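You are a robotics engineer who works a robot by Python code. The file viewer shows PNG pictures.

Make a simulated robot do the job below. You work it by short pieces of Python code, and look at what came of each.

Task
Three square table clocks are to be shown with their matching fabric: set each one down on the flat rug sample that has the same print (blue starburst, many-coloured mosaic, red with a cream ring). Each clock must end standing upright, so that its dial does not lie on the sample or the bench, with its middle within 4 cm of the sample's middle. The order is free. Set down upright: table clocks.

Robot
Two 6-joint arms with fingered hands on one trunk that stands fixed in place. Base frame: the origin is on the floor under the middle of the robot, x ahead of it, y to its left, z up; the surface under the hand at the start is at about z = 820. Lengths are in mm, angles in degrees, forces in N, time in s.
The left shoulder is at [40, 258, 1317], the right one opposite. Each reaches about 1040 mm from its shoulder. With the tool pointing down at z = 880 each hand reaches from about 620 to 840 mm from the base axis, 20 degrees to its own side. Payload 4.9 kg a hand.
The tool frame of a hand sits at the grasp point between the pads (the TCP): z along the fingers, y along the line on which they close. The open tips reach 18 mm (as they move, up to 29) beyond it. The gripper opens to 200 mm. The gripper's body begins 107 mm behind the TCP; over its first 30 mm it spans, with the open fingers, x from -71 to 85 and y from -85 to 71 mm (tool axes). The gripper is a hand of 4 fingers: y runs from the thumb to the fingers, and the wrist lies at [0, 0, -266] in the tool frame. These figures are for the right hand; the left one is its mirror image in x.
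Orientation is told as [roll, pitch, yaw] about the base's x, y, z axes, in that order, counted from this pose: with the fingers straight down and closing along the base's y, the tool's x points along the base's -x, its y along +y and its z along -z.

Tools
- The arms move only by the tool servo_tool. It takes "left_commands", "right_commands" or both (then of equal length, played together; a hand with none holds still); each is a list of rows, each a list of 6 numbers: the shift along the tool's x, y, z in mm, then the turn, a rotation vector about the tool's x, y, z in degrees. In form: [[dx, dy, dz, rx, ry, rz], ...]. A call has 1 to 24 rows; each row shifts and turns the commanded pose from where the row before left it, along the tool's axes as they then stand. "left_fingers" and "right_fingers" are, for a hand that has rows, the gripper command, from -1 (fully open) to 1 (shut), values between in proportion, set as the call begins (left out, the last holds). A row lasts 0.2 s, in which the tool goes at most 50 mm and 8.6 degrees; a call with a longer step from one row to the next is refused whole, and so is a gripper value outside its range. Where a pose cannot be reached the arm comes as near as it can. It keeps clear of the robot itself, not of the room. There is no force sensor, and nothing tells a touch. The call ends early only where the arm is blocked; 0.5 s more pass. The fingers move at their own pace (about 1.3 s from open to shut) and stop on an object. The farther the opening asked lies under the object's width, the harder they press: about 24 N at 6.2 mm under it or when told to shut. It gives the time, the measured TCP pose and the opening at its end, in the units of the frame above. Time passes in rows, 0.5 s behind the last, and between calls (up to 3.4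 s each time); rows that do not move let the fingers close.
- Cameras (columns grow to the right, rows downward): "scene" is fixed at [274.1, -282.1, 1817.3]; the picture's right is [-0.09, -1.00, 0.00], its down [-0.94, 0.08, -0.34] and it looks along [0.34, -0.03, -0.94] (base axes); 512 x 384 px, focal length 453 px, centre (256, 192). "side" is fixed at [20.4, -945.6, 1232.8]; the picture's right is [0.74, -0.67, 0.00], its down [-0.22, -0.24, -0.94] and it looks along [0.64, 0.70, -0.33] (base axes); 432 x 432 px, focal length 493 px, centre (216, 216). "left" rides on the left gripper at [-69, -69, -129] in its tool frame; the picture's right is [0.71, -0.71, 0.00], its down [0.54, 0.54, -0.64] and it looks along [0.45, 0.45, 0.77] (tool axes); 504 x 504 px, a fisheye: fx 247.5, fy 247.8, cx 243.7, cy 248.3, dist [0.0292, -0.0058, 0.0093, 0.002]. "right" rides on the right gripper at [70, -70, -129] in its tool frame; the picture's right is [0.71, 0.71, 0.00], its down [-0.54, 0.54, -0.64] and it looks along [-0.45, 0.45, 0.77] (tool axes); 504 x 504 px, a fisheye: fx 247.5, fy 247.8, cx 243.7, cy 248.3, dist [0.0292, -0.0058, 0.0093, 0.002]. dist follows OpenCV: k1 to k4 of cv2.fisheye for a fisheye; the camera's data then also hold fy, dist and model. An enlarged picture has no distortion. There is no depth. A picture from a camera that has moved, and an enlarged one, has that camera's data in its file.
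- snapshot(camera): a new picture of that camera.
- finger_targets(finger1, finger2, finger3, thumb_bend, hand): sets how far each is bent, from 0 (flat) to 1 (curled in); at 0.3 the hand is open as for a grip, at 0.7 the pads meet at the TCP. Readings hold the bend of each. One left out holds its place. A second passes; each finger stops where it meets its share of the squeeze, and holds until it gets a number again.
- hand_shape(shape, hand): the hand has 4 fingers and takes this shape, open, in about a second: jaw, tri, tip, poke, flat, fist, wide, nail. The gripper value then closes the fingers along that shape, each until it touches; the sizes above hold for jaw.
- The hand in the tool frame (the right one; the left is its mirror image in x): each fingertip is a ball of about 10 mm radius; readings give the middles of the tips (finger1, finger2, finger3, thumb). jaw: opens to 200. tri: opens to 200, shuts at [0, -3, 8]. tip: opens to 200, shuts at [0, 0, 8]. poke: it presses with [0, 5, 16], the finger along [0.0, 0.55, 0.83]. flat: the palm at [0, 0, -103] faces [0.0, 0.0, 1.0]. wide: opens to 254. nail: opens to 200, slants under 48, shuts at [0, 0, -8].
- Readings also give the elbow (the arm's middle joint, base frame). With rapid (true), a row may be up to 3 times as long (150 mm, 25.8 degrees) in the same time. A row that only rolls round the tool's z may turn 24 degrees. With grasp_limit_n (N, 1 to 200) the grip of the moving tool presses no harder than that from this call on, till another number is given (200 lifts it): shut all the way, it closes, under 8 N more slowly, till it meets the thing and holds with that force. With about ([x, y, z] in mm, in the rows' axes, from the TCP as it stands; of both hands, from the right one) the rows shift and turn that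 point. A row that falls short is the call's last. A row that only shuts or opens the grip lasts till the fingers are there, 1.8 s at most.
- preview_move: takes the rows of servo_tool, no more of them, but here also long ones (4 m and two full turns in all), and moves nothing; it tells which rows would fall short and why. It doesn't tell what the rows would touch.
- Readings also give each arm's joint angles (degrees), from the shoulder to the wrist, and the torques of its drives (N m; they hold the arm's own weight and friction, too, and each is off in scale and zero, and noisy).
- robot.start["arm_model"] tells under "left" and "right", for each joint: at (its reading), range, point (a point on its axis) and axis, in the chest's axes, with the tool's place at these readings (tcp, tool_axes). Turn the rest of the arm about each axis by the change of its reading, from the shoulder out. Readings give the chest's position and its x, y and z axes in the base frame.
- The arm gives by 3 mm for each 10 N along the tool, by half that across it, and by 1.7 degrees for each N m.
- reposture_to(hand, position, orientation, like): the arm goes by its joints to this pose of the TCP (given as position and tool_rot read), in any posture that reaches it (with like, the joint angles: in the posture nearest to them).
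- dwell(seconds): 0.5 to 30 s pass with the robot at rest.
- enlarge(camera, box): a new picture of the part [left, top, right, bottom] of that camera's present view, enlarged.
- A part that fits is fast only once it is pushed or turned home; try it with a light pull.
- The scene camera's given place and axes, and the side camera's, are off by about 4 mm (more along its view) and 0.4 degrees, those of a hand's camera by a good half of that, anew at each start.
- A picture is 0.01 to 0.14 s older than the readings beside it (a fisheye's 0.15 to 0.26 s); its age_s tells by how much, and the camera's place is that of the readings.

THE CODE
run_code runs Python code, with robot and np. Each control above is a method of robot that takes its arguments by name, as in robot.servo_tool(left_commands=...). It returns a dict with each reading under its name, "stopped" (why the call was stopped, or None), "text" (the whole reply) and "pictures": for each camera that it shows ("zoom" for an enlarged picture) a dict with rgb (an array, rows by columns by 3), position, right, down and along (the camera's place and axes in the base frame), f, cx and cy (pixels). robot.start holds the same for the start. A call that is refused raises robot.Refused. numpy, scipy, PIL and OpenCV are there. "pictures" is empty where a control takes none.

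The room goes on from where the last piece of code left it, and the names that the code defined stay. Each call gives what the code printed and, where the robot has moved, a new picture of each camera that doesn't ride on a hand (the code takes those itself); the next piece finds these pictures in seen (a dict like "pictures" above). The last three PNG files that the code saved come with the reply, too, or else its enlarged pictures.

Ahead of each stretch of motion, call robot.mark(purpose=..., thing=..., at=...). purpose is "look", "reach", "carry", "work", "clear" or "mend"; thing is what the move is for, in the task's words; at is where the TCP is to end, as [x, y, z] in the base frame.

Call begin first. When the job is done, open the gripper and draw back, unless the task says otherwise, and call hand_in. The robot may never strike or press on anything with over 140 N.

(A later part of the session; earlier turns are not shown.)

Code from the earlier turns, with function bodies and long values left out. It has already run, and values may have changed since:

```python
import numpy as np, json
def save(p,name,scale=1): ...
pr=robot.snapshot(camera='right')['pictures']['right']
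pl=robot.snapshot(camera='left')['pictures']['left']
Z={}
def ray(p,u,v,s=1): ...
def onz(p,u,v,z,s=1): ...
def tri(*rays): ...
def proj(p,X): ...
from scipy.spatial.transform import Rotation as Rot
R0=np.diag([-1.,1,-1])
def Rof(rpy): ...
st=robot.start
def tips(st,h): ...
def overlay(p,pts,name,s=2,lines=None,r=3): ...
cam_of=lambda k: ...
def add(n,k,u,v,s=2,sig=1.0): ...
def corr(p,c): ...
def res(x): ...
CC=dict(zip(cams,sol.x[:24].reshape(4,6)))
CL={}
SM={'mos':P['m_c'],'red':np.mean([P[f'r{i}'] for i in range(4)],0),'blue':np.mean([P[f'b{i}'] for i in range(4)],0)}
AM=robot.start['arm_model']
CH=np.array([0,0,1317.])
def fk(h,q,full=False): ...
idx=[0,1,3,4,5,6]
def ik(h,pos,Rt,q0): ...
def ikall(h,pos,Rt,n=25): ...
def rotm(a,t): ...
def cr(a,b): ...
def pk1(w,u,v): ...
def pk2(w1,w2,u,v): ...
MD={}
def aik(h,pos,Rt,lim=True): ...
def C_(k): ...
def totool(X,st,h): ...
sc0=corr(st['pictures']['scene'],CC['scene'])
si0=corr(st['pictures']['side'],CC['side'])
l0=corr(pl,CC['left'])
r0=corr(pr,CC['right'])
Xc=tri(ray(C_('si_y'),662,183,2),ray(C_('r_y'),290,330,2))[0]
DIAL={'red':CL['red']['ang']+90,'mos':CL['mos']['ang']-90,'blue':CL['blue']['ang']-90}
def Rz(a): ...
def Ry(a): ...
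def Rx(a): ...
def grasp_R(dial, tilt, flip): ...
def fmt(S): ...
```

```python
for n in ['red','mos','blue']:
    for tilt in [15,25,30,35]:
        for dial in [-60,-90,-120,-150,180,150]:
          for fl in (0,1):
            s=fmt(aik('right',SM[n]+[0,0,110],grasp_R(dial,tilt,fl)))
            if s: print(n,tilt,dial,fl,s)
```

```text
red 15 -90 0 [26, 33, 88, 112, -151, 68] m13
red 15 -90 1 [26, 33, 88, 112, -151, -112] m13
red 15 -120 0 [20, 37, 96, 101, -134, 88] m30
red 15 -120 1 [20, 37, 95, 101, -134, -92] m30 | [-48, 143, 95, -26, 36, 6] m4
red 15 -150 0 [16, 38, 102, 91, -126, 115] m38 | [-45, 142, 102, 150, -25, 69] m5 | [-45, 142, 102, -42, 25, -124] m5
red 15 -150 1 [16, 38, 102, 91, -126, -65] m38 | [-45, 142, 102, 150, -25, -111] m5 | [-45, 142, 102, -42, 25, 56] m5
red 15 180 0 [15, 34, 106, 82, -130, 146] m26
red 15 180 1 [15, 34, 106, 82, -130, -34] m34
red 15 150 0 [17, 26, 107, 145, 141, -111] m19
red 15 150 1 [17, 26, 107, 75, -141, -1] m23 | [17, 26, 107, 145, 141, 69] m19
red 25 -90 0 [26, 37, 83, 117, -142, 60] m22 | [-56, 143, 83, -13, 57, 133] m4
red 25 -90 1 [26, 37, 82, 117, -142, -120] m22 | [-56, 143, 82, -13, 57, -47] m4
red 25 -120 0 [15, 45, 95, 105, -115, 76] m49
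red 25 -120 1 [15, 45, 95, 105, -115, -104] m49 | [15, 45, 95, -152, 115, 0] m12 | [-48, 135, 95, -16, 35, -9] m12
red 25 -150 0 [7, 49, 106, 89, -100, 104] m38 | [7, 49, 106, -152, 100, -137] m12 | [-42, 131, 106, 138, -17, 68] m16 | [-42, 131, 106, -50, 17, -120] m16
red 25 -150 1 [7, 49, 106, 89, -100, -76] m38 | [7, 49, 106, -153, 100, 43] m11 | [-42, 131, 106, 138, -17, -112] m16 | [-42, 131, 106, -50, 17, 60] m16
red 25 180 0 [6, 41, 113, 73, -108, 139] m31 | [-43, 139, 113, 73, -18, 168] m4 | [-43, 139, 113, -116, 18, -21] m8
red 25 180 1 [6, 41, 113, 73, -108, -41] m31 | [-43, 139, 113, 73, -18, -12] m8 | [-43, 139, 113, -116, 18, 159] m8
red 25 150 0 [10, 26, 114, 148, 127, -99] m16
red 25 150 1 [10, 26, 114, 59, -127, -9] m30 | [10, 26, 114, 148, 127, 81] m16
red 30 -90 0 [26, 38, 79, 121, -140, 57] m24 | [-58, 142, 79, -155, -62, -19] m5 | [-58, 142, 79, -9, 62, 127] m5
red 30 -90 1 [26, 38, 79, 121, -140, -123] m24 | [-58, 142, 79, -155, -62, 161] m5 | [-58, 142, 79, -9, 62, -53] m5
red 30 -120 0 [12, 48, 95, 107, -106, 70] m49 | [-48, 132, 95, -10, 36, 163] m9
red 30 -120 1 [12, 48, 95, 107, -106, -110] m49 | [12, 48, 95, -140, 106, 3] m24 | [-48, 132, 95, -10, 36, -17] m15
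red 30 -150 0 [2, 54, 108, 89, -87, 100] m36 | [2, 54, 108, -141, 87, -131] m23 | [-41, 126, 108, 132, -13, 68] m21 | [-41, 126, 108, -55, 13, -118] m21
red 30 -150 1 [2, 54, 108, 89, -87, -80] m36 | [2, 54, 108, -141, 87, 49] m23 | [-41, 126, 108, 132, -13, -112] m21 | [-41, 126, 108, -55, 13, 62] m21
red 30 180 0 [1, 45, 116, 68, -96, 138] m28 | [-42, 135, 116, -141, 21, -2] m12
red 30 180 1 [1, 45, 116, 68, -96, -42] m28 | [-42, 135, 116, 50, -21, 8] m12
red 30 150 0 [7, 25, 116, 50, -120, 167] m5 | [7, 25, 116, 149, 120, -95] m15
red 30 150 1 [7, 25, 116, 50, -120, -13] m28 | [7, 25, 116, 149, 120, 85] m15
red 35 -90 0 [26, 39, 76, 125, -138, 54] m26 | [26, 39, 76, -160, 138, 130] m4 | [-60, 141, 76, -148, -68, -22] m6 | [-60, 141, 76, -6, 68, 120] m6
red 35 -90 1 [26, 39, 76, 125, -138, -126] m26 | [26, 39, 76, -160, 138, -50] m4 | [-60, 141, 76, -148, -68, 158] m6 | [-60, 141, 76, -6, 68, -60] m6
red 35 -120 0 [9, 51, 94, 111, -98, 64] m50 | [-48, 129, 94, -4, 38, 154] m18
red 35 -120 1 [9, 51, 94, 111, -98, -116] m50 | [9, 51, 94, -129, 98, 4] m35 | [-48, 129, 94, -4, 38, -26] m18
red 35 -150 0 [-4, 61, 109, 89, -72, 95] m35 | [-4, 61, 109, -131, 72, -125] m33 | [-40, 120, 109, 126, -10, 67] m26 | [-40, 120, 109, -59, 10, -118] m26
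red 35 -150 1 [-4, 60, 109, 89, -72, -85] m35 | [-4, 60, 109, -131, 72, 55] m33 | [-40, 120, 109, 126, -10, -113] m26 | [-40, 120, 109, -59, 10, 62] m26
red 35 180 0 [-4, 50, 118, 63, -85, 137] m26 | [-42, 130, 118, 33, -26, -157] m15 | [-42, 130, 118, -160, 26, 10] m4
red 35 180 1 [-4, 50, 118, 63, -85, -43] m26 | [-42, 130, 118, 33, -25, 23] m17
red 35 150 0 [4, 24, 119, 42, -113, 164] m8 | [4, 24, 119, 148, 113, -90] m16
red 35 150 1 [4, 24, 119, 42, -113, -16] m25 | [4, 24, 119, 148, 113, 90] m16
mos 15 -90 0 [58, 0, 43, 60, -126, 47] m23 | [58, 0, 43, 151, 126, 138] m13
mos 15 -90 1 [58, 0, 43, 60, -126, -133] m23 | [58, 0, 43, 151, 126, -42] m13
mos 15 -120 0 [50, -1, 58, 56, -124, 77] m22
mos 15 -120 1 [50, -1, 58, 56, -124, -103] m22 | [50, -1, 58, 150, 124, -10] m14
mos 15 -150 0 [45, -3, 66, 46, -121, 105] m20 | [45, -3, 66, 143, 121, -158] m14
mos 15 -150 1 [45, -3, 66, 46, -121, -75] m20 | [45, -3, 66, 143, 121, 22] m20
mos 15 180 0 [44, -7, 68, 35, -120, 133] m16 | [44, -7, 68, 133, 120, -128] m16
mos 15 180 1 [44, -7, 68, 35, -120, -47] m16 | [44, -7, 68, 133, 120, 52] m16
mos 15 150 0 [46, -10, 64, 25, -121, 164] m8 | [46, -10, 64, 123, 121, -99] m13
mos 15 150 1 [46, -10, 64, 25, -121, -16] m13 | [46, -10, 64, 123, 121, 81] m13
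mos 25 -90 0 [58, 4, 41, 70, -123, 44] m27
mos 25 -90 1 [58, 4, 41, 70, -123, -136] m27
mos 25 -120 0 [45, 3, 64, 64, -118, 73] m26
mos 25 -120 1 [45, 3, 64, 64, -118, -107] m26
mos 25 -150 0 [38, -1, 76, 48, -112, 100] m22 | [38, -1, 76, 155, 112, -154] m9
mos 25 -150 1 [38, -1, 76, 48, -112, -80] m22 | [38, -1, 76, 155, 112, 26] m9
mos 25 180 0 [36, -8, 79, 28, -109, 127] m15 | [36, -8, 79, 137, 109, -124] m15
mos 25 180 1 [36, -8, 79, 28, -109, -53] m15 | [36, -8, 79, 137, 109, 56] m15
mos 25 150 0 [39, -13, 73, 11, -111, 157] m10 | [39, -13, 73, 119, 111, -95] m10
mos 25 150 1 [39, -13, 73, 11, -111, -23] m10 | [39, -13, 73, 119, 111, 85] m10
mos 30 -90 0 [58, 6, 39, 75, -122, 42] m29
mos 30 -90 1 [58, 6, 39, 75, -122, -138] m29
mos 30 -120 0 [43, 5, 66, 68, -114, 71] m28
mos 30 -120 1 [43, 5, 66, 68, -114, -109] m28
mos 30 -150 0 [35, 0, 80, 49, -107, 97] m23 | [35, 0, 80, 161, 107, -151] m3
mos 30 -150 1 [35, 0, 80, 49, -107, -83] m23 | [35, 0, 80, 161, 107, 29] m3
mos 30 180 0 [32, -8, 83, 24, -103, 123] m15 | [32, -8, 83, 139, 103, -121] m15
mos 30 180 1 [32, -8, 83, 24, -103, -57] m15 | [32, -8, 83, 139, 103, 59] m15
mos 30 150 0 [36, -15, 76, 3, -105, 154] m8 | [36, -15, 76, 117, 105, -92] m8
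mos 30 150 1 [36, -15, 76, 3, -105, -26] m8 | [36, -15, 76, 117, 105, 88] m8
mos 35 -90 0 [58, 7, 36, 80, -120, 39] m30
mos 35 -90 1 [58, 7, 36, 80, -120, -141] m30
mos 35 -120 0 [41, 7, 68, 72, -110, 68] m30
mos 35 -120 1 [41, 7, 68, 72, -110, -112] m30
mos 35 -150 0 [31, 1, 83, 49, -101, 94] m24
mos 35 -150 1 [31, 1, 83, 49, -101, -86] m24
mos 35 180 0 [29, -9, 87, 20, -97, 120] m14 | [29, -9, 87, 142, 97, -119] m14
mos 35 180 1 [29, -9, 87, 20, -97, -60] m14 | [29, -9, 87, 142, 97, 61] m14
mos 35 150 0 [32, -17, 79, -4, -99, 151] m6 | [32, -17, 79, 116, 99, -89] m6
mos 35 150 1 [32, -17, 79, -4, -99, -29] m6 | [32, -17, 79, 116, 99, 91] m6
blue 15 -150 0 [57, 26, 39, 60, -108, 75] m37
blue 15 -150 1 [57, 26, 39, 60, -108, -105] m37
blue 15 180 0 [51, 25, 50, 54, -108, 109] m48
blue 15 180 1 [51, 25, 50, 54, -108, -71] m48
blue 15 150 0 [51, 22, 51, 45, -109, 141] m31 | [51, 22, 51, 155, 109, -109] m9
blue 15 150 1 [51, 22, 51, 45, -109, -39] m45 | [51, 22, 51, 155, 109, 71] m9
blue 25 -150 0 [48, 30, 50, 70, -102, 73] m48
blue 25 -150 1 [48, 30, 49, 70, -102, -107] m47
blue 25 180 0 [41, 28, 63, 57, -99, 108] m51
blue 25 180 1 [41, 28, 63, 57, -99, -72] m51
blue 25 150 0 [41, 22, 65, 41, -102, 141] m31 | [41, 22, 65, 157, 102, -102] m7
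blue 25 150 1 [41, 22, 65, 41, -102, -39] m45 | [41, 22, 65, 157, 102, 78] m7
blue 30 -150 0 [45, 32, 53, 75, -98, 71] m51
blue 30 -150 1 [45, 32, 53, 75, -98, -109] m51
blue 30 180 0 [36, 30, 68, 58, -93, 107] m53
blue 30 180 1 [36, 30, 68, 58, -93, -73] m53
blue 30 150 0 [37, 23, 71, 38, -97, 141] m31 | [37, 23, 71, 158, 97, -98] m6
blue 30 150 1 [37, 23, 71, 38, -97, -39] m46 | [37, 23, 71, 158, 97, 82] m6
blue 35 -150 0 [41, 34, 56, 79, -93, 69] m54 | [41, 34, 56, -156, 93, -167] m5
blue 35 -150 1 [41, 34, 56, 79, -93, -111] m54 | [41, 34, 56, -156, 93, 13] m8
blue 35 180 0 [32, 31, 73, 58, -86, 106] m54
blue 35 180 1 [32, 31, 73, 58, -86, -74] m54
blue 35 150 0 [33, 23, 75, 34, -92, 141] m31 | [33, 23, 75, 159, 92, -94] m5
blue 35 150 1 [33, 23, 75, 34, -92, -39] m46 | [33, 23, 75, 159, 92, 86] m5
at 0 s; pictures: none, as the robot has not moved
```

```python
from scipy.interpolate import CubicSpline, PchipInterpolator
from scipy.spatial.transform import Slerp
ZB=819.
def seg(a,b,r,n=4): return [(*(np.array(a,float)+(np.array(b,float)-a)*t),r) for t in np.linspace(0,1,n)]
FK_={146:[(108,-69),(135,-38),(146,-17)],110:[(94,-55),(108,-15),(110,8)],79:[(81,-47),(82,-6),(79,17)],27:[(58,-43),(39,-7),(27,14)]}
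def finger(r):
    ks=sorted(FK_);A=np.array([FK_[k] for k in ks]).reshape(len(ks),-1)
    return np.vstack([[57,-105],np.array([np.interp(r,ks,A[:,i]) for i in range(6)]).reshape(3,2)])
def handpts(rp,rs=146,h='right'):
    S=[]
    for d,r in [((1,0),rs),((-1,0),rs),((0,1),rp),((0,-1),rp)]:
        F=finger(r);Q=[(d[0]*a,d[1]*a,z) for a,z in F]
        S+=seg(Q[0],Q[1],15)+seg(Q[1],Q[2],14,3)+seg(Q[2],Q[3],12,3)
    for a in np.radians(np.arange(0,360,30)): S+=[(58*np.cos(a),58*np.sin(a),-133,28)]
    S+=seg((0,0,-160),(0,0,-266),52)+[(76 if h=='right' else -76,-76,-138,26)]
    return np.array(S)
def boxd(X,c,ang,half):
    L=np.abs((X-c)@Rz(ang))-half
    return np.linalg.norm(np.maximum(L,0),axis=1)+np.minimum(L.max(1),0)
HALF=np.array([17,69,69.])
clocks={n:(CL[n]['c']-[0,0,69],DIAL[n]) for n in CL}
MUG=[(656,-63),(832,18),(690,59),(543,98),(515,-24)]
def clear(S,clocks,skip=(),table=True):
    X,r=S[:,:3],S[:,3];D={}
    for n,(c,a) in clocks.items():
        if n not in skip: D[n]=(boxd(X,c,a,HALF)-r).min()
    D['mugs']=min((np.linalg.norm(np.maximum(np.c_[np.hypot(*(X[:,:2]-m).T)-45,X[:,2]-912],0),axis=1)-r).min() for m in MUG)
    u=Rz(-15)
    D['cover']=(boxd(X,np.array([392,-745,940])+u@[100,-150,0],-15,np.array([100,150,126.]))-r).min()
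    D['yellow']=(boxd(X,np.array([340,-712,858])+u@[150,-150,0],-15,np.array([150,150,42.]))-r).min()
    D['wall']=(-(X-[1066,-19,0])@u[:,0]-r).min()
    if table: D['bench']=(X[:,2]-ZB-r).min()
    return D
def world(S,p,R_): return np.c_[S[:,:3]@R_.T+p,S[:,3]]
CLK=np.array([(x,y,z,0) for x in(-17,17) for y in np.linspace(-69,69,9) for z in np.linspace(-69,69,7)])
def follow(h,poses,q0):
    Q=[];q=np.array(q0,float)
    for p,R_ in poses:
        S=aik(h,p,R_,False)
        if not S: Q.append((np.full(7,np.nan),-99));continue
        q,mg=min(S,key=lambda s:np.abs((s[0]-q+180)%360-180).sum());Q.append((q,mg))
    return Q
def report(poses,q0,clocks,rp,held=None,skip=(),every=1,h='right',rs=146):
    Q=follow(h,poses,q0);H=handpts(rp,rs,h)
    for i,((p,R_),(q,mg)) in enumerate(zip(poses,Q)):
        if i%every and i<len(poses)-1: continue
        S=world(H,p,R_)
        if mg>-99:
            pts=fk(h,q,True)[2];S=np.vstack([S,seg(pts[3],pts[5],58,6)])
        D=clear(S,clocks,skip+((held[0],) if held else ()));k=sorted(D,key=D.get)[:2]
        s=f"{i:2d} {p.round().astype(int)} q{np.nan_to_num(q[idx]).round().astype(int)} m{mg:.0f} hand "+' '.join(f'{a}:{D[a]:.0f}' for a in k)
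        if held:
            W=world(world(CLK,held[1],held[2]),p,R_);D=clear(W,clocks,(held[0],),False);k=min(D,key=D.get);s+=f' | load {k}:{D[k]:.0f} low {W[:,2].min()-ZB:.0f}'
        print(s)
    return Q[-1][0]
def path(keys,vmax=36,wmax=7.5,ease=(2.5,3.5),nmax=24):
    """smooth (B-spline) path through control poses [(pos, R)], timed with easing; returns poses without the first"""
    from scipy.interpolate import BSpline
    Pk=np.array([k[0] for k in keys],float);n=len(keys);deg=min(3,n-1)
    q=[Rot.from_matrix(k[1]).as_quat() for k in keys]
    for i in range(1,n):
        if q[i]@q[i-1]<0:q[i]=-q[i]
    t=np.r_[[0]*deg,np.linspace(0,1,n-deg+1),[1]*deg];sp=BSpline(t,np.c_[Pk,q],deg)
    u=np.linspace(0,1,600);V=sp(u);Rr=Rot.from_quat(V[:,3:])
    dl=np.linalg.norm(np.diff(V[:,:3],axis=0),axis=1)/vmax;dw=np.degrees((Rr[:-1].inv()*Rr[1:]).magnitude())/wmax
    s=np.r_[0,np.cumsum((dl**4+dw**4)**.25)];L=s[-1]
    for N in range(2,60):
        k=np.arange(N)+.5;w=np.minimum(1,np.minimum(k/ease[0],(N-k)/ease[1]))
        if w.sum()>=L:break
    ss=np.cumsum(w)/w.sum()*L;V=sp(np.interp(ss,s,u))
    return [(v[:3],Rot.from_quat(v[3:]).as_matrix()) for v in V]
def rows_of(start,poses):
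    p,R_=start;out=[]
    for p2,R2 in poses:
        out.append([float(x) for x in np.r_[R_.T@(p2-p),np.degrees(Rot.from_matrix(R_.T@R2).as_rotvec())]]);p,R_=p2,R2
    return out
def pose_of(s,h='right'): return np.array(s[h+'_position'],float),Rof(s[h+'_tool_rot'])
def rpy(R_): return Rot.from_matrix(R_@R0.T).as_euler('xyz',degrees=True)
UP=np.array([0,0,1.])
# red: width pinch, wrist leaning 30 deg to the dial side; pad middles 30 mm under the top
Rg=grasp_R(DIAL['red'],30,0);pg=CL['red']['c']-30*UP-Rg@[0,0,14]
cur=pose_of(st)
reach_red=path([cur,(cur[0]+[-50,20,-15],Rof([0,0,-28.4])),(pg-Rg@[0,0,110]+25*UP,Rg),(pg-Rg@[0,0,55],Rg),(pg,Rg)])
q=report(reach_red,st['right_joint angles'],clocks,110)
held=('red',Rg.T@(clocks['red'][0]-pg),Rg.T@Rz(DIAL['red']))
Rp=grasp_R(-105,30,0);pp=np.r_[SM['red'][:2],clocks['red'][0][2]+5]-Rp@held[1]
G=lambda d: grasp_R(d,30,0)
carry_red=path([(pg,Rg),(pg+45*UP,Rg),(pg+[45,-25,75],G(-8)),(np.array([470,-590,1020]),G(-50)),(pp+[-5,-50,70],G(-92)),(pp+45*UP,Rp),(pp,Rp)])
print(pg,pp);q=report(carry_red,q,clocks,79,held)
```

```text
0 [ 479 -552 1106] q[ -8 111 103 -99  93 103] m36 hand cover:95 mos:149
 1 [ 461 -544 1099] q[  -3  103  106 -110  103  101] m38 hand cover:96 mos:133
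 2 [ 437 -534 1088] q[  -1   99  108 -115  111   94] m36 hand cover:99 mos:111
 3 [ 422 -527 1079] q[  -8  107  107 -105  105   90] m37 hand mos:98 cover:101
 4 [ 410 -522 1068] q[-15 114 106 -97 101  85] m33 hand mos:88 cover:104
 5 [ 399 -518 1056] q[-21 120 105 -91  99  80] m27 hand mos:76 red:99
 6 [ 386 -515 1038] q[-27 125 104 -86  96  74] m22 hand mos:61 red:81
 7 [ 371 -513 1010] q[-32 126 104 -85  94  72] m21 hand mos:39 red:54
 8 [ 355 -512  979] q[-36 125 105 -85  90  73] m22 hand mos:28 red:32
 9 [ 344 -513  956] q[-38 124 106 -87  88  75] m23 hand mos:27 red:28
10 [ 336 -513  943] q[-39 123 106 -88  87  76] m24 hand red:23 mos:30
11 [ 334 -514  939] q[-39 122 106 -88  86  77] m25 hand red:21 mos:31
[ 334.  -513.5  939. ] [ 578.9 -427.7  944. ]
 0 [ 334 -514  946] q[-38 121 107 -89  88  76] m26 hand mos:45 bench:57 | load mos:70 low 7
 1 [ 338 -516  967] q[-34 120 107 -92  93  75] m27 hand mos:52 bench:78 | load mos:68 low 28
 2 [ 355 -525  993] q[-32 121 103 -89  97  74] m26 hand mos:54 bench:104 | load mos:59 low 54
 3 [ 375 -537 1005] q[-34 123  97 -83  97  74] m24 hand mos:49 cover:110 | load mos:49 low 66
 4 [ 394 -547 1011] q[-37 125  91 -77  98  74] m22 hand mos:44 cover:99 | load mos:43 low 72
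 5 [ 412 -556 1014] q[-39 126  86 -72  98  75] m21 hand mos:44 cover:91 | load mos:45 low 75
 6 [ 428 -562 1016] q[-42 127  81 -66  99  78] m20 hand mos:57 cover:87 | load mos:48 low 77
 7 [ 445 -565 1017] q[-44 128  77 -61  99  80] m19 hand mos:75 cover:89 | load mos:61 low 78
 8 [ 462 -565 1018] q[-46 129  74 -56  98  84] m18 hand cover:87 mos:94 | load mos:79 low 79
 9 [ 479 -560 1018] q[-48 130  72 -51  97  90] m17 hand cover:89 yellow:104 | load mos:94 low 79
10 [ 496 -551 1018] q[-48 130  71 -46  95  96] m17 hand cover:95 yellow:104 | load mos:98 low 78
11 [ 513 -538 1017] q[-49 131  71 -42  91 103] m16 hand cover:105 yellow:109 | load mos:92 low 78
12 [ 529 -522 1015] q[-48 131  73 -37  87 111] m16 hand mos:91 yellow:117 | load mos:77 low 76
13 [ 544 -504 1013] q[-47 132  75 -33  81 120] m15 hand mos:69 bench:123 | load mos:59 low 74
14 [ 558 -484 1009] q[-46 132  79 -28  74 129] m15 hand mos:53 bench:119 | load mos:49 low 70
15 [ 569 -462 1002] q[-45 133  83 -24  67 137] m14 hand mos:38 bench:113 | load mos:42 low 63
16 [ 576 -440  986] q[-46 133  87 -19  58 145] m14 hand mos:29 bench:97 | load mos:48 low 47
17 [ 579 -430  964] q[-48 134  88 -15  53 147] m13 hand mos:25 bench:75 | load mos:47 low 25
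18 [ 579 -428  949] q[-50 135  88 -12  51 145] m12 hand mos:24 bench:60 | load mos:47 low 10
19 [ 579 -428  944] q[-51 135  87 -11  51 145] m12 hand mos:22 bench:55 | load mos:47 low 5
at 0 s; pictures: none, as the robot has not moved
```

```python
DR=-115
Rp=G(DR);pp=np.r_[SM['red'][:2]+[3,0],clocks['red'][0][2]+5]-Rp@held[1]
carry_red=path([(pg,Rg),(pg+45*UP,Rg),(pg+[45,-25,70],G(-8)),(np.array([480,-585,1005]),G(-52)),(pp+[10,-50,65],G(-100)),(pp+45*UP,Rp),(pp,Rp)])
q=follow('right',reach_red,st['right_joint angles'])[-1][0]
q=report(carry_red,q,clocks,79,held,every=2)
cl2=dict(clocks);cl2['red']=(pp+Rp@held[1],DR)
back=path([(pp,Rp),(pp+55*UP+Rp@[0,0,-15],Rp),(pp+115*UP+[-25,-25,0],Rp)])
print('back');q=report(back,q,cl2,95)
def inplane_R(dial,tilt,flip):
    # pinch (tool y) along the dial normal; wrist leans to the clock's -y side (dial-90 deg) for tilt>0
    return Rz(dial)@Rx(tilt)@Rz(90+180*flip)@R0
for tilt in [15,20,25,30,35]:
    for fl in (0,1):
        R_=inplane_R(DIAL['mos'],tilt,fl)
        print(tilt,fl,(-R_[:,2]),fmt(aik('right',CL['mos']['c']-28*UP-R_@[0,0,12],R_)),'  up:',fmt(aik('right',CL['mos']['c']+40*UP-R_@[0,0,40],R_)))
        R_=inplane_R(-110,tilt,fl);print('      place',fmt(aik('right',SM['mos']+110*UP-R_@[0,0,12],R_)))
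```

```text
0 [ 334 -514  946] q[-38 121 107 -89  88  76] m26 hand mos:45 bench:57 | load mos:70 low 7
 2 [ 356 -525  991] q[-33 121 102 -88  96  74] m26 hand mos:53 bench:102 | load mos:59 low 52
 4 [ 397 -546 1004] q[-38 126  91 -75  96  75] m21 hand mos:37 cover:100 | load mos:41 low 65
 6 [ 432 -559 1006] q[-44 128  80 -64  97  78] m19 hand mos:51 cover:91 | load mos:46 low 67
 8 [ 467 -562 1006] q[-49 130  73 -54  97  85] m17 hand cover:85 mos:91 | load mos:81 low 67
10 [ 500 -552 1006] q[-51 131  70 -44  94  96] m15 hand cover:92 yellow:99 | load mos:101 low 67
12 [ 532 -529 1006] q[-50 131  71 -35  87 110] m16 hand mos:93 yellow:107 | load mos:83 low 67
14 [ 560 -498 1005] q[-48 131  77 -28  75 128] m16 hand mos:60 bench:116 | load mos:60 low 66
16 [ 578 -461  998] q[-44 131  85 -23  60 148] m16 hand mos:39 bench:109 | load mos:55 low 59
18 [ 581 -429  964] q[-45 131  93 -17  45 160] m12 hand mos:35 bench:75 | load mos:53 low 25
20 [ 581 -427  944] q[-48 132  92 -12  42 158] m14 hand mos:29 bench:55 | load mos:53 low 5
back
 0 [ 580 -428  950] q[-47 132  92 -14  43 159] m13 hand red:12 mos:24
 1 [ 579 -430  967] q[-44 130  93 -19  44 162] m10 hand red:14 mos:28
 2 [ 575 -435  996] q[-38 127  95 -27  47 167] m5 hand red:22 mos:39
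 3 [ 568 -441 1025] q[-32 123  96 -36  52 172] m-0 hand red:44 mos:54
 4 [ 562 -447 1044] q[-28 120  97 -43  55 176] m-4 hand red:62 mos:68
 5 [ 557 -451 1055] q[-25 118  97 -47  58 178] m-6 hand red:73 mos:78
 6 [ 556 -452 1059] q[-24 117  98 -49  59 178] m-6 hand red:77 mos:81
15 0 [-0.2  0.2  1. ] [-9, 46, 138, 91, -143, 41] m6 | [-9, 46, 138, 159, 143, 109] m5 | [-33, 134, 138, 81, -51, 46] m6 | [-33, 134, 138, -126, 51, -160] m6   up: 
      place [45, -9, 67, 29, -122, -25] m14 | [45, -9, 67, 124, 122, 70] m14
15 1 [-0.2  0.2  1. ] [-9, 46, 138, 91, -143, -139] m6 | [-9, 46, 138, 159, 143, -72] m5 | [-33, 134, 138, 81, -51, -133] m6 | [-33, 134, 138, -126, 51, 20] m6   up: 
      place [45, -9, 67, 29, -122, 155] m14 | [45, -9, 67, 124, 122, -110] m14
20 0 [-0.2  0.2  0.9] [-11, 40, 140, 82, -145, 38] m4 | [-11, 40, 140, 146, 145, 102] m4 | [-36, 140, 140, 71, -51, 60] m4 | [-36, 140, 140, -135, 51, -147] m4   up: 
      place [41, -11, 73, 23, -118, -29] m12 | [41, -11, 73, 124, 118, 72] m12
20 1 [-0.2  0.2  0.9] [-11, 40, 140, 82, -145, -142] m4 | [-11, 40, 140, 146, 145, -79] m4 | [-36, 140, 140, 71, -51, -120] m4 | [-36, 140, 140, -135, 51, 33] m4   up: 
      place [41, -11, 73, 23, -118, 151] m12 | [41, -11, 73, 124, 118, -108] m12
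25 0 [-0.3  0.3  0.9]    up: 
      place [37, -12, 78, 16, -112, -33] m11 | [37, -12, 78, 123, 112, 74] m11
25 1 [-0.3  0.3  0.9]    up: 
      place [37, -12, 78, 16, -112, 147] m11 | [37, -12, 78, 123, 112, -106] m11
30 0 [-0.4  0.4  0.9]    up: 
      place [33, -14, 82, 10, -106, -37] m9 | [33, -14, 82, 123, 106, 77] m9
30 1 [-0.4  0.4  0.9]    up: 
      place [33, -14, 82, 9, -106, 143] m9 | [33, -14, 82, 123, 106, -103] m9
35 0 [-0.4  0.4  0.8]    up: 
      place [30, -16, 85, 3, -99, -40] m7 | [30, -16, 85, 122, 99, 79] m7
35 1 [-0.4  0.4  0.8]    up: 
      place [30, -16, 85, 3, -99, 140] m7 | [30, -16, 85, 122, 99, -101] m7
at 0 s; pictures: none, as the robot has not moved
```

```python
def down_sol(p,R_):
    S=[s for s in aik('right',p,R_,False) if s[0][1]<90 and s[0][1]>-60 and s[0][5]<0]
    return S[0] if S else None
def lean(az,t): return Rz(az)@Ry(t)@Rz(-az)   # wrist leans toward azimuth az
def sh(s): return '-' if s is None else str(s[0][[1,3,4,5]].round().astype(int).tolist())
for xy in [(401.6,-382),(450,-340),(500,-300),(560,-280),(640,-240),(720,-210),(770,-193)]:
    for z in [940,975,1010,1100]:
        print(xy,z,*[f'{t}:'+sh(down_sol(np.r_[xy,z],lean(-170,t)@G(-135)@np.eye(3) if False else lean(-170,t)@grasp_R(-135,0,0))) for t in (0,8,16,24,32)])
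print('blue')
for xy in [(398,-205),(450,-230),(520,-260),(600,-300),(660,-380),(720,-460),(765,-533)]:
    for z in [1010,1060,1105]:
        print(xy,z,*[f'{t},{d}:'+sh(down_sol(np.r_[xy,z],grasp_R(d,t,0))) for t,d in ((35,-102),(35,-130),(35,-160),(40,-102),(40,-130),(40,-160))])
```

```text
(401.6, -382) 940 0:[53, 128, 112, -140] 8:- 16:- 24:- 32:-
(401.6, -382) 975 0:[58, 129, 120, -142] 8:- 16:- 24:- 32:-
(401.6, -382) 1010 0:[61, 130, 128, -145] 8:- 16:- 24:- 32:-
(401.6, -382) 1100 0:- 8:- 16:- 24:- 32:-
(450, -340) 940 0:- 8:[34, 128, 104, -153] 16:[47, 132, 87, -121] 24:[71, 137, 75, -84] 32:-
(450, -340) 975 0:- 8:[37, 129, 119, -165] 16:[52, 134, 95, -123] 24:- 32:-
(450, -340) 1010 0:- 8:- 16:[57, 135, 102, -125] 24:- 32:-
(450, -340) 1100 0:- 8:- 16:[58, 136, 127, -145] 24:- 32:-
(500, -300) 940 0:- 8:- 16:[19, 126, 84, -148] 24:[26, 131, 72, -126] 32:[34, 134, 63, -104]
(500, -300) 975 0:- 8:- 16:[20, 127, 99, -163] 24:[28, 132, 80, -133] 32:[38, 136, 69, -109]
(500, -300) 1010 0:- 8:- 16:- 24:[30, 134, 90, -142] 32:[42, 138, 76, -114]
(500, -300) 1100 0:- 8:- 16:- 24:- 32:[47, 140, 97, -130]
(560, -280) 940 0:- 8:- 16:[9, 116, 74, -150] 24:[12, 121, 64, -132] 32:[16, 125, 57, -115]
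(560, -280) 975 0:- 8:- 16:[9, 117, 89, -165] 24:[13, 123, 72, -141] 32:[17, 127, 63, -122]
(560, -280) 1010 0:- 8:- 16:- 24:[13, 124, 82, -152] 32:[18, 129, 70, -130]
(560, -280) 1100 0:- 8:- 16:- 24:- 32:[19, 130, 97, -159]
(640, -240) 940 0:- 8:[-2, 94, 67, -156] 16:[-1, 101, 57, -142] 24:[0, 107, 50, -128] 32:[1, 112, 45, -115]
(640, -240) 975 0:- 8:[-2, 95, 85, -176] 16:[-1, 102, 65, -151] 24:[0, 109, 56, -136] 32:[2, 114, 49, -122]
(640, -240) 1010 0:- 8:- 16:[-1, 103, 77, -164] 24:[0, 110, 62, -145] 32:[2, 115, 54, -130]
(640, -240) 1100 0:- 8:- 16:- 24:- 32:[2, 117, 72, -154]
(720, -210) 940 0:[-5, 63, 54, -145] 8:[-5, 74, 50, -138] 16:[-4, 83, 45, -129] 24:[-4, 90, 40, -119] 32:[-4, 97, 36, -108]
(720, -210) 975 0:[-5, 65, 61, -154] 8:[-5, 76, 55, -145] 16:[-5, 85, 49, -136] 24:[-4, 92, 44, -126] 32:[-4, 98, 39, -114]
(720, -210) 1010 0:[-5, 66, 72, -165] 8:[-5, 76, 62, -154] 16:[-5, 85, 55, -143] 24:[-4, 93, 48, -132] 32:[-4, 100, 43, -121]
(720, -210) 1100 0:- 8:- 16:[-5, 86, 77, -169] 24:[-4, 94, 62, -151] 32:[-4, 101, 53, -137]
(770, -193) 940 0:[-5, 43, 43, -128] 8:[-6, 58, 42, -126] 16:[-6, 70, 39, -120] 24:[-5, 78, 35, -112] 32:[-5, 85, 32, -103]
(770, -193) 975 0:[-6, 45, 47, -134] 8:[-6, 60, 46, -132] 16:[-6, 71, 42, -126] 24:[-6, 80, 38, -118] 32:[-5, 87, 34, -108]
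(770, -193) 1010 0:[-6, 47, 52, -141] 8:[-6, 61, 50, -138] 16:[-6, 72, 46, -132] 24:[-6, 81, 42, -123] 32:[-6, 89, 37, -114]
(770, -193) 1100 0:[-6, 46, 66, -158] 8:[-6, 61, 64, -155] 16:[-6, 72, 58, -147] 24:[-6, 82, 51, -138] 32:[-6, 90, 45, -128]
blue
(398, -205) 1010 35,-102:[60, 136, 113, -94] 35,-130:- 35,-160:- 40,-102:[80, 135, 116, -64] 40,-130:- 40,-160:-
(398, -205) 1060 35,-102:[69, 137, 120, -90] 35,-130:- 35,-160:- 40,-102:- 40,-130:- 40,-160:-
(398, -205) 1105 35,-102:[72, 138, 127, -92] 35,-130:- 35,-160:- 40,-102:- 40,-130:- 40,-160:-
(450, -230) 1010 35,-102:[48, 126, 117, -111] 35,-130:[65, 138, 93, -80] 35,-160:- 40,-102:[55, 125, 118, -96] 40,-130:- 40,-160:-
(450, -230) 1060 35,-102:[51, 128, 124, -114] 35,-130:[81, 140, 100, -70] 35,-160:- 40,-102:[61, 127, 124, -96] 40,-130:- 40,-160:-
(450, -230) 1105 35,-102:[52, 128, 131, -120] 35,-130:- 35,-160:- 40,-102:[63, 128, 130, -99] 40,-130:- 40,-160:-
(520, -260) 1010 35,-102:[37, 113, 120, -127] 35,-130:[45, 126, 98, -103] 35,-160:[29, 136, 74, -117] 40,-102:[41, 112, 121, -117] 40,-130:[54, 126, 97, -84] 40,-160:[36, 138, 69, -101]
(520, -260) 1060 35,-102:[39, 114, 128, -133] 35,-130:[49, 127, 105, -107] 35,-160:[31, 137, 85, -127] 40,-102:[44, 113, 127, -121] 40,-130:[60, 128, 103, -86] 40,-160:[41, 139, 78, -108]
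(520, -260) 1105 35,-102:[39, 114, 136, -140] 35,-130:[49, 128, 112, -114] 35,-160:[32, 138, 97, -138] 40,-102:[44, 114, 133, -126] 40,-130:[62, 129, 109, -90] 40,-160:[43, 140, 87, -116]
(600, -300) 1010 35,-102:[31, 95, 119, -137] 35,-130:[36, 110, 99, -113] 35,-160:[29, 121, 75, -114] 40,-102:[34, 94, 121, -129] 40,-130:[41, 111, 99, -101] 40,-160:[33, 123, 72, -101]
(600, -300) 1060 35,-102:[32, 96, 128, -144] 35,-130:[38, 111, 105, -120] 35,-160:[30, 122, 83, -123] 40,-102:[35, 96, 127, -135] 40,-130:[43, 112, 104, -106] 40,-160:[36, 125, 79, -109]
(600, -300) 1105 35,-102:[32, 97, 137, -153] 35,-130:[38, 112, 111, -127] 35,-160:[31, 123, 91, -132] 40,-102:[35, 96, 133, -141] 40,-130:[44, 113, 109, -112] 40,-160:[36, 125, 86, -117]
(660, -380) 1010 35,-102:[32, 74, 117, -139] 35,-130:[38, 93, 101, -113] 35,-160:[36, 106, 79, -105] 40,-102:[34, 73, 120, -134] 40,-130:[41, 93, 103, -104] 40,-160:[40, 108, 77, -93]
(660, -380) 1060 35,-102:[33, 76, 125, -147] 35,-130:[39, 94, 106, -119] 35,-160:[38, 108, 85, -112] 40,-102:[34, 74, 126, -141] 40,-130:[42, 95, 107, -109] 40,-160:[42, 110, 83, -100]
(660, -380) 1105 35,-102:[33, 76, 133, -156] 35,-130:[39, 94, 111, -126] 35,-160:[38, 108, 90, -120] 40,-102:[35, 75, 133, -148] 40,-130:[43, 95, 111, -115] 40,-160:[43, 111, 87, -106]
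(720, -460) 1010 35,-102:[31, 42, 103, -136] 35,-130:[36, 70, 98, -115] 35,-160:[37, 88, 80, -101] 40,-102:[32, 38, 107, -134] 40,-130:[38, 70, 102, -109] 40,-160:[40, 90, 80, -91]
(720, -460) 1060 35,-102:[31, 45, 109, -143] 35,-130:[37, 71, 102, -121] 35,-160:[38, 89, 84, -108] 40,-102:[32, 41, 112, -141] 40,-130:[39, 72, 105, -115] 40,-160:[42, 92, 84, -98]
(720, -460) 1105 35,-102:[31, 45, 115, -151] 35,-130:[37, 72, 106, -128] 35,-160:[38, 90, 88, -115] 40,-102:[32, 42, 118, -148] 40,-130:[40, 73, 108, -120] 40,-160:[42, 92, 87, -104]
(765, -533) 1010 35,-102:- 35,-130:[34, 41, 89, -112] 35,-160:[37, 69, 78, -98] 40,-102:- 40,-130:[36, 42, 94, -109] 40,-160:[39, 72, 81, -91]
(765, -533) 1060 35,-102:- 35,-130:[35, 44, 92, -118] 35,-160:[37, 70, 81, -105] 40,-102:- 40,-130:[37, 44, 97, -115] 40,-160:[40, 73, 83, -97]
(765, -533) 1105 35,-102:- 35,-130:[35, 44, 94, -124] 35,-160:[38, 71, 83, -111] 40,-102:- 40,-130:[37, 45, 98, -120] 40,-160:[40, 74, 85, -103]
at 0 s; pictures: none, as the robot has not moved
```

```python
DR=-110
Rp=G(DR);pp=np.r_[SM['red'][:2]+[3,0],clocks['red'][0][2]+5]-Rp@held[1]
cl2=dict(clocks);cl2['red']=(pp+Rp@held[1],DR)
def jl(qa,qb,n=12): return [fk('right',qa+(qb-qa)*t) for t in np.linspace(0,1,n+1)]
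def jrep(qa,qb,cl,rp=110,rs=146,n=10):
    ps=jl(qa,qb,n);a,b=ps[0][0],ps[-1][0];H=handpts(rp,rs)
    for t,(p,R_) in zip(np.linspace(0,1,n+1),ps):
        s=np.clip((p-a)@(b-a)/((b-a)@(b-a)),0,1);dev=np.linalg.norm(p-a-s*(b-a))
        D=clear(world(H,p,R_),cl);k=min(D,key=D.get)
        print(f'{t:.1f}',p.round(),'z',R_[:,2].round(2).tolist(),f'dev {dev:.0f} {k}:{D[k]:.0f}')
pa=pp+[0,0,90];qa=[s[0] for s in aik('right',pa,Rp,False) if s[0][1]>90 and s[0][5]>0][0];print(qa)
for pb in [np.array([402,-382,1030.])]:
  for k in range(4):
    Rb=Rz(90*k)@grasp_R(DIAL['mos'],0,0);s=down_sol(pb,Rb);print(k,s)
  for k in (0,1):
    Rb=Rz(90*k)@grasp_R(DIAL['mos'],0,0);jrep(qa,down_sol(pb,Rb)[0],cl2)
```

```text
[-36.1 130.3   0.   92.9 -26.6  54.5 162.2]
0 (array([   6.9,   62.4,    0. ,  130.5,  133.6, -148.6,  144.4]), np.float64(13.520290347906553))
1 (array([   6.9,   62.4,    0. ,  130.5,  133.5, -148.6,   54.4]), np.float64(13.534608267047133))
2 (array([   7. ,   62.3,    0. ,  130.5,  133.6, -148.8,  -35.5]), np.float64(13.545774854076058))
3 (array([   7. ,   62.3,    0. ,  130.5,  133.7, -148.8, -125.4]), np.float64(13.531458594423441))
0.0 [ 581. -427. 1034.] z [0.17, 0.47, -0.87] dev 0 red:65
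0.1 [ 647. -429. 1069.] z [0.51, 0.48, -0.71] dev 74 red:70
0.2 [ 691. -462. 1105.] z [0.75, 0.35, -0.55] dev 135 red:87
0.3 [ 706. -511. 1122.] z [0.87, 0.13, -0.47] dev 174 red:112
0.4 [ 690. -554. 1110.] z [0.87, -0.08, -0.49] dev 183 red:109
0.5 [ 649. -571. 1076.] z [0.76, -0.22, -0.62] dev 165 red:76
0.6 [ 595. -554. 1037.] z [0.59, -0.24, -0.77] dev 127 red:36
0.7 [ 534. -511. 1010.] z [0.39, -0.18, -0.9] dev 96 red:10
0.8 [ 476. -460. 1002.] z [0.2, -0.09, -0.98] dev 65 mos:42
0.9 [ 429. -415. 1012.] z [0.06, -0.02, -1.0] dev 32 mos:34
1.0 [ 402. -382. 1030.] z [0.0, 0.0, -1.0] dev 0 mos:65
0.0 [ 581. -427. 1034.] z [0.17, 0.47, -0.87] dev 0 red:65
0.1 [ 647. -429. 1069.] z [0.51, 0.48, -0.71] dev 74 red:55
0.2 [ 691. -462. 1105.] z [0.75, 0.35, -0.55] dev 135 red:69
0.3 [ 706. -511. 1122.] z [0.87, 0.13, -0.47] dev 174 red:73
0.4 [ 690. -554. 1110.] z [0.87, -0.08, -0.49] dev 183 red:62
0.5 [ 650. -571. 1077.] z [0.76, -0.22, -0.62] dev 165 red:51
0.6 [ 595. -554. 1037.] z [0.59, -0.24, -0.77] dev 128 red:55
0.7 [ 534. -511. 1010.] z [0.39, -0.18, -0.9] dev 96 mos:11
0.8 [ 476. -460. 1002.] z [0.2, -0.09, -0.98] dev 65 mos:37
0.9 [ 429. -415. 1012.] z [0.06, -0.02, -1.0] dev 32 red:35
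1.0 [ 402. -382. 1030.] z [-0.0, 0.0, -1.0] dev 0 blue:91
at 0 s; pictures: none, as the robot has not moved
```

```python
rows=rows_of(cur,reach_red);print(np.array(rows))
r=robot.preview_move(right_commands=rows);print(r['text'])
r=robot.preview_move(right_commands=rows_of(cur,[reach_red[i] for i in (1,3,5,7,9,11)]+carry_red[1::2]+carry_red[-1:]));print(r['text'])
```

```text
[[ 6.7 -0.8  1.9  0.   0.1 -0.1]
 [19.6 -2.1  6.4  0.3  1.2 -1.3]
 [25.4 -1.7 11.4  1.2  4.2 -4.5]
 [15.9  0.4 11.4  1.4  4.8 -5.1]
 [10.9  1.5 12.4  1.4  4.8 -5.2]
 [ 7.9  2.2 14.8  1.4  4.8 -5.1]
 [ 5.5  2.7 21.3  1.3  4.7 -5. ]
 [ 1.8  2.3 32.1  0.9  3.3 -3.5]
 [-1.2  0.9 34.9  0.3  1.1 -1.2]
 [-0.9  0.1 25.   0.   0.2 -0.2]
 [-0.2  0.  15.   0.   0.  -0. ]
 [-0.   0.   5.   0.   0.  -0. ]]
every row is in reach
right fingertips at the last pose, as now bent (base frame): [[237.0, -519.0, 986.0], [325.0, -405.0, 932.0], [425.0, -508.0, 877.0], [338.0, -624.0, 932.0]]
every row is in reach
right fingertips at the last pose, as now bent (base frame): [[624.0, -338.0, 991.0], [683.0, -470.0, 937.0], [544.0, -509.0, 882.0], [484.0, -377.0, 936.0]]
at 0 s; pictures: scene, side
```

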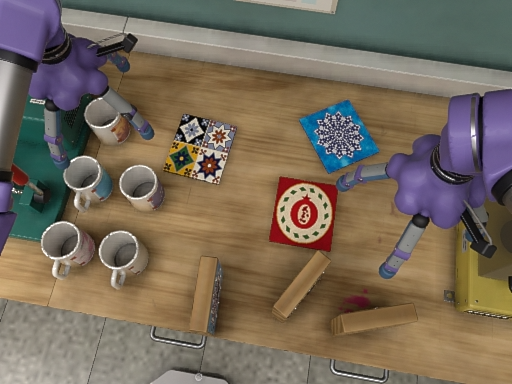

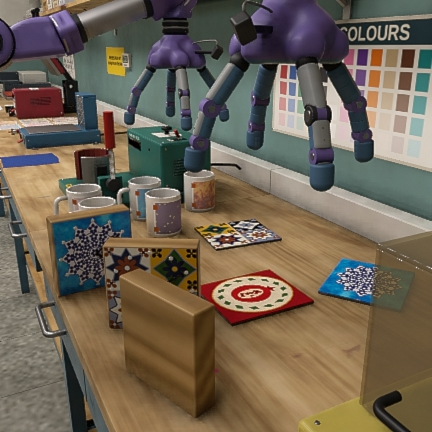

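```python
CMD={'right':(np.array([486.6,-553.9,1107.2]),Rof([0,0,-28.38])),'left':(np.array([737.1,-19.6,1078.1]),Rof([0,0,-28.38]))}
def show(r,h='right'):
    print('stopped',r['stopped'],'t',r['t'])
    for k in ['position','tool_rot','finger_gap','shape','bend','fingertips','joint angles','joint torques']: print('  ',k,r[h+'_'+k])
    print('   cmd',CMD[h][0],rpy(CMD[h][1]))
def go(right=None,left=None,**kw):
    if right and left:
        n=max(len(right),len(left));right=right+[right[-1]]*(n-len(right));left=left+[left[-1]]*(n-len(left))
    a={h+'_commands':rows_of(CMD[h],ps) for h,ps in(('right',right),('left',left)) if ps}
    r=robot.servo_tool(**a,**kw)
    for h,ps in(('right',right),('left',left)):
        if ps: CMD[h]=ps[-1];show(r,h)
    return r
robot.mark(purpose='reach',thing='red table clock',at=pg.round().tolist())
r=robot.hand_shape(shape='tip',hand='right');show(r)
cur=CMD['right']
reach_red=path([cur,(cur[0]+[-50,20,-15],cur[1]),(pg-Rg@[0,0,110]+25*UP,Rg),(pg-Rg@[0,0,55],Rg),(pg,Rg)],vmax=32,wmax=7)
tp=np.array(r['right_fingertips'])
assert abs(tp[0,0])<150 and abs(tp[1,1]-110)<4,tp
r=go(reach_red,right_fingers=-0.82)
def ccam(r,cam='right'): return corr(r,CC[cam])
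ph=robot.snapshot(camera='right')['pictures']['right'];save(ph,'h.png',2)
zs=robot.enlarge(camera='side',box=[70,200,280,420])['pictures']['zoom'];save(zs,'s.png',2)
```

```text
stopped None t 0.9
   position [485.4, -554.1, 1107.6]
   tool_rot [0.0, 0.0, -28.4]
   finger_gap 199.9
   shape tip
   bend [0.0, 0.3, 0.0, 0.3]
   fingertips [[144.1, 0.1, -11.6], [-0.3, 109.1, 8.1], [-144.2, -0.9, -12.4], [-0.9, -109.7, 8.0]]
   joint angles [-10.4, 114.6, 0.0, 101.6, -94.1, 89.3, 103.0]
   joint torques [14.61, 21.54, -2.02, -4.9, -0.39, -0.2, 0.0]
   cmd [ 486.6 -553.9 1107.2] [  0.    0.  -28.4]
stopped None t 4.0
   position [333.6, -512.9, 939.0]
   tool_rot [-0.1, 30.1, 3.4]
   finger_gap 180.7
   shape tip
   bend [0.0, 0.34, 0.0, 0.34]
   fingertips [[140.3, 0.0, -7.8], [0.5, 100.2, 8.0], [-143.9, -0.5, -11.5], [0.5, -100.5, 7.8]]
   joint angles [-39.5, 122.4, 0.0, 106.2, -87.9, 86.3, 76.9]
   joint torques [15.73, 14.82, -1.84, -2.94, -0.27, 0.5, 0.06]
   cmd [ 334.  -513.5  939. ] [ 0.  30.   3.4]
at 4 s; pictures: scene, side, h.png, s.png
```

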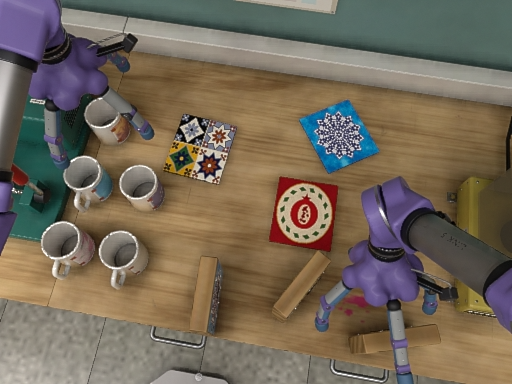

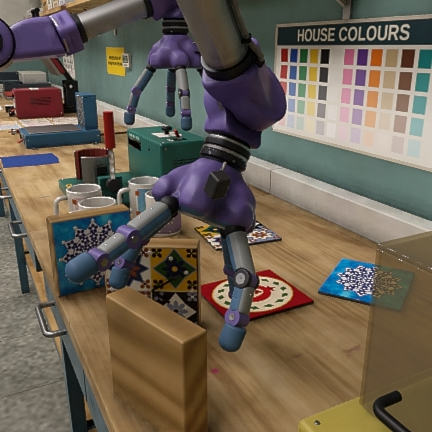

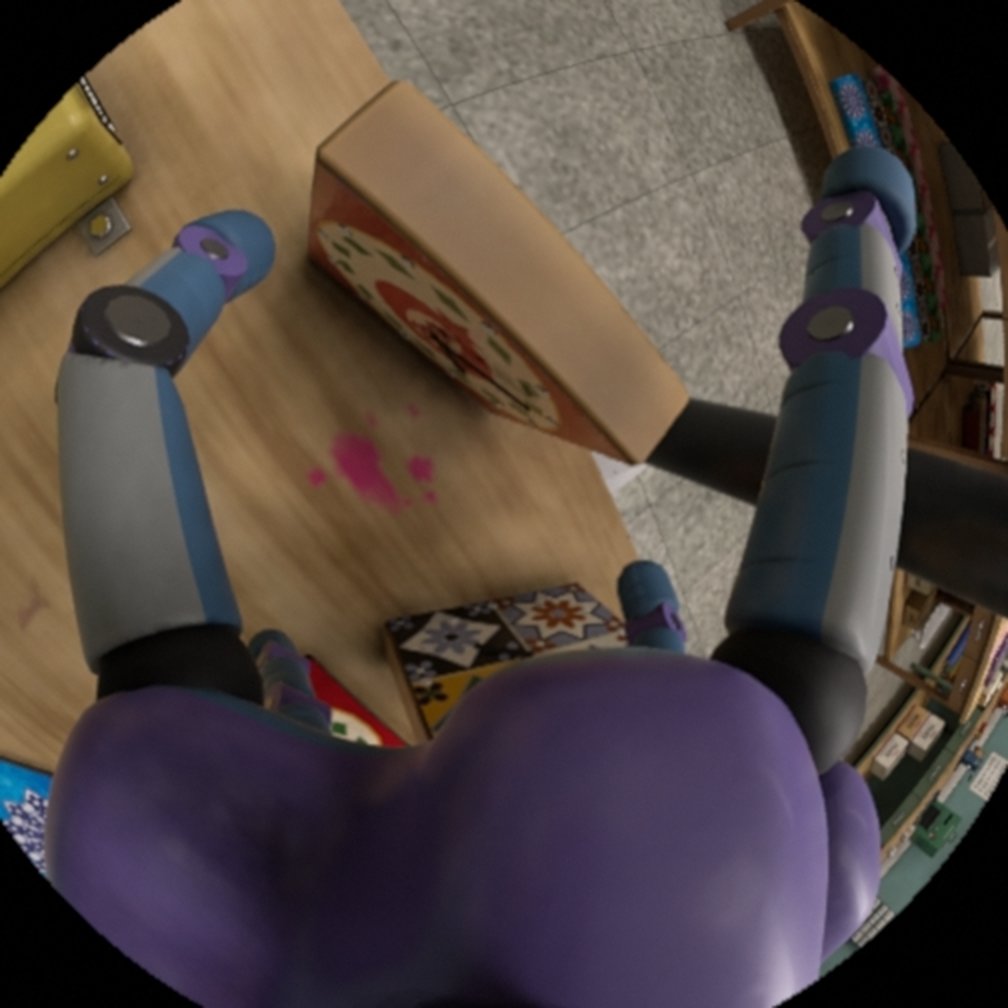

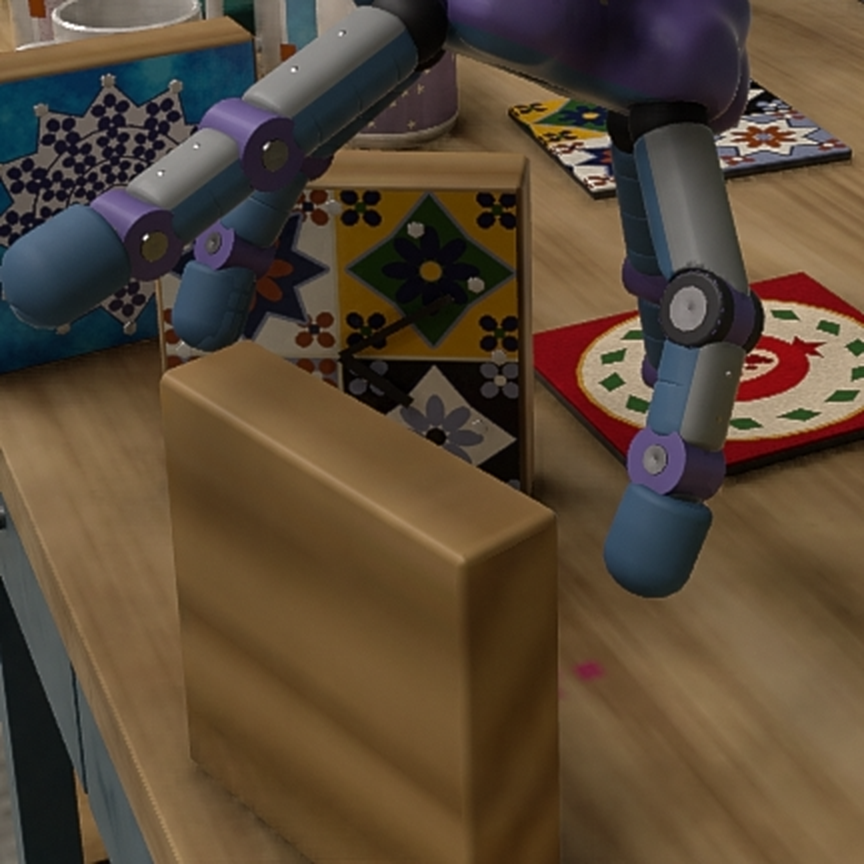

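```python
Z['sc_red2']=robot.enlarge(camera='scene',box=[335,295,455,385])['pictures']['zoom']
Z['si_red2']=robot.enlarge(camera='side',box=[85,272,245,432])['pictures']['zoom']
Z['r_red2']=robot.enlarge(camera='right',box=[140,25,360,245])['pictures']['zoom']
save(Z['sc_red2'],'a.png',2);save(Z['si_red2'],'b.png',2);save(Z['r_red2'],'c.png',2)
print({a:b for a,b in Z['r_red2'].items() if a!='rgb'})
```

```text
Traceback (most recent call last):
  File "code21", line 2, in <module>
    Z['sc_red2']=robot.enlarge(camera='scene',box=[335,295,455,385])['pictures']['zoom']
                 ~~~~~~~~~~~~~^^^^^^^^^^^^^^^^^^^^^^^^^^^^^^^^^^^^^^
Refused: 385 is not a number from 0 to 384
at 4 s; pictures: none, as the robot has not moved
```

```python
Z['sc_red2']=robot.enlarge(camera='scene',box=[335,294,455,384])['pictures']['zoom']
Z['si_red2']=robot.enlarge(camera='side',box=[85,272,245,432])['pictures']['zoom']
Z['r_red2']=robot.enlarge(camera='right',box=[140,25,360,245])['pictures']['zoom']
save(Z['sc_red2'],'a.png',2);save(Z['si_red2'],'b.png',2);save(Z['r_red2'],'c.png',2)
print({a:b for a,b in Z['r_red2'].items() if a!='rgb'})
```

```text
{'position': array([ 342. , -582.7, 1084.4]), 'right': array([-0.7,  0.7,  0.4]), 'down': array([0.8, 0.6, 0.3]), 'along': array([-0. ,  0.5, -0.9]), 'f': 382.0, 'cx': 235.0, 'cy': 508.9, 'age_s': 0.18}
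at 4 s; pictures: a.png, b.png, c.png
```

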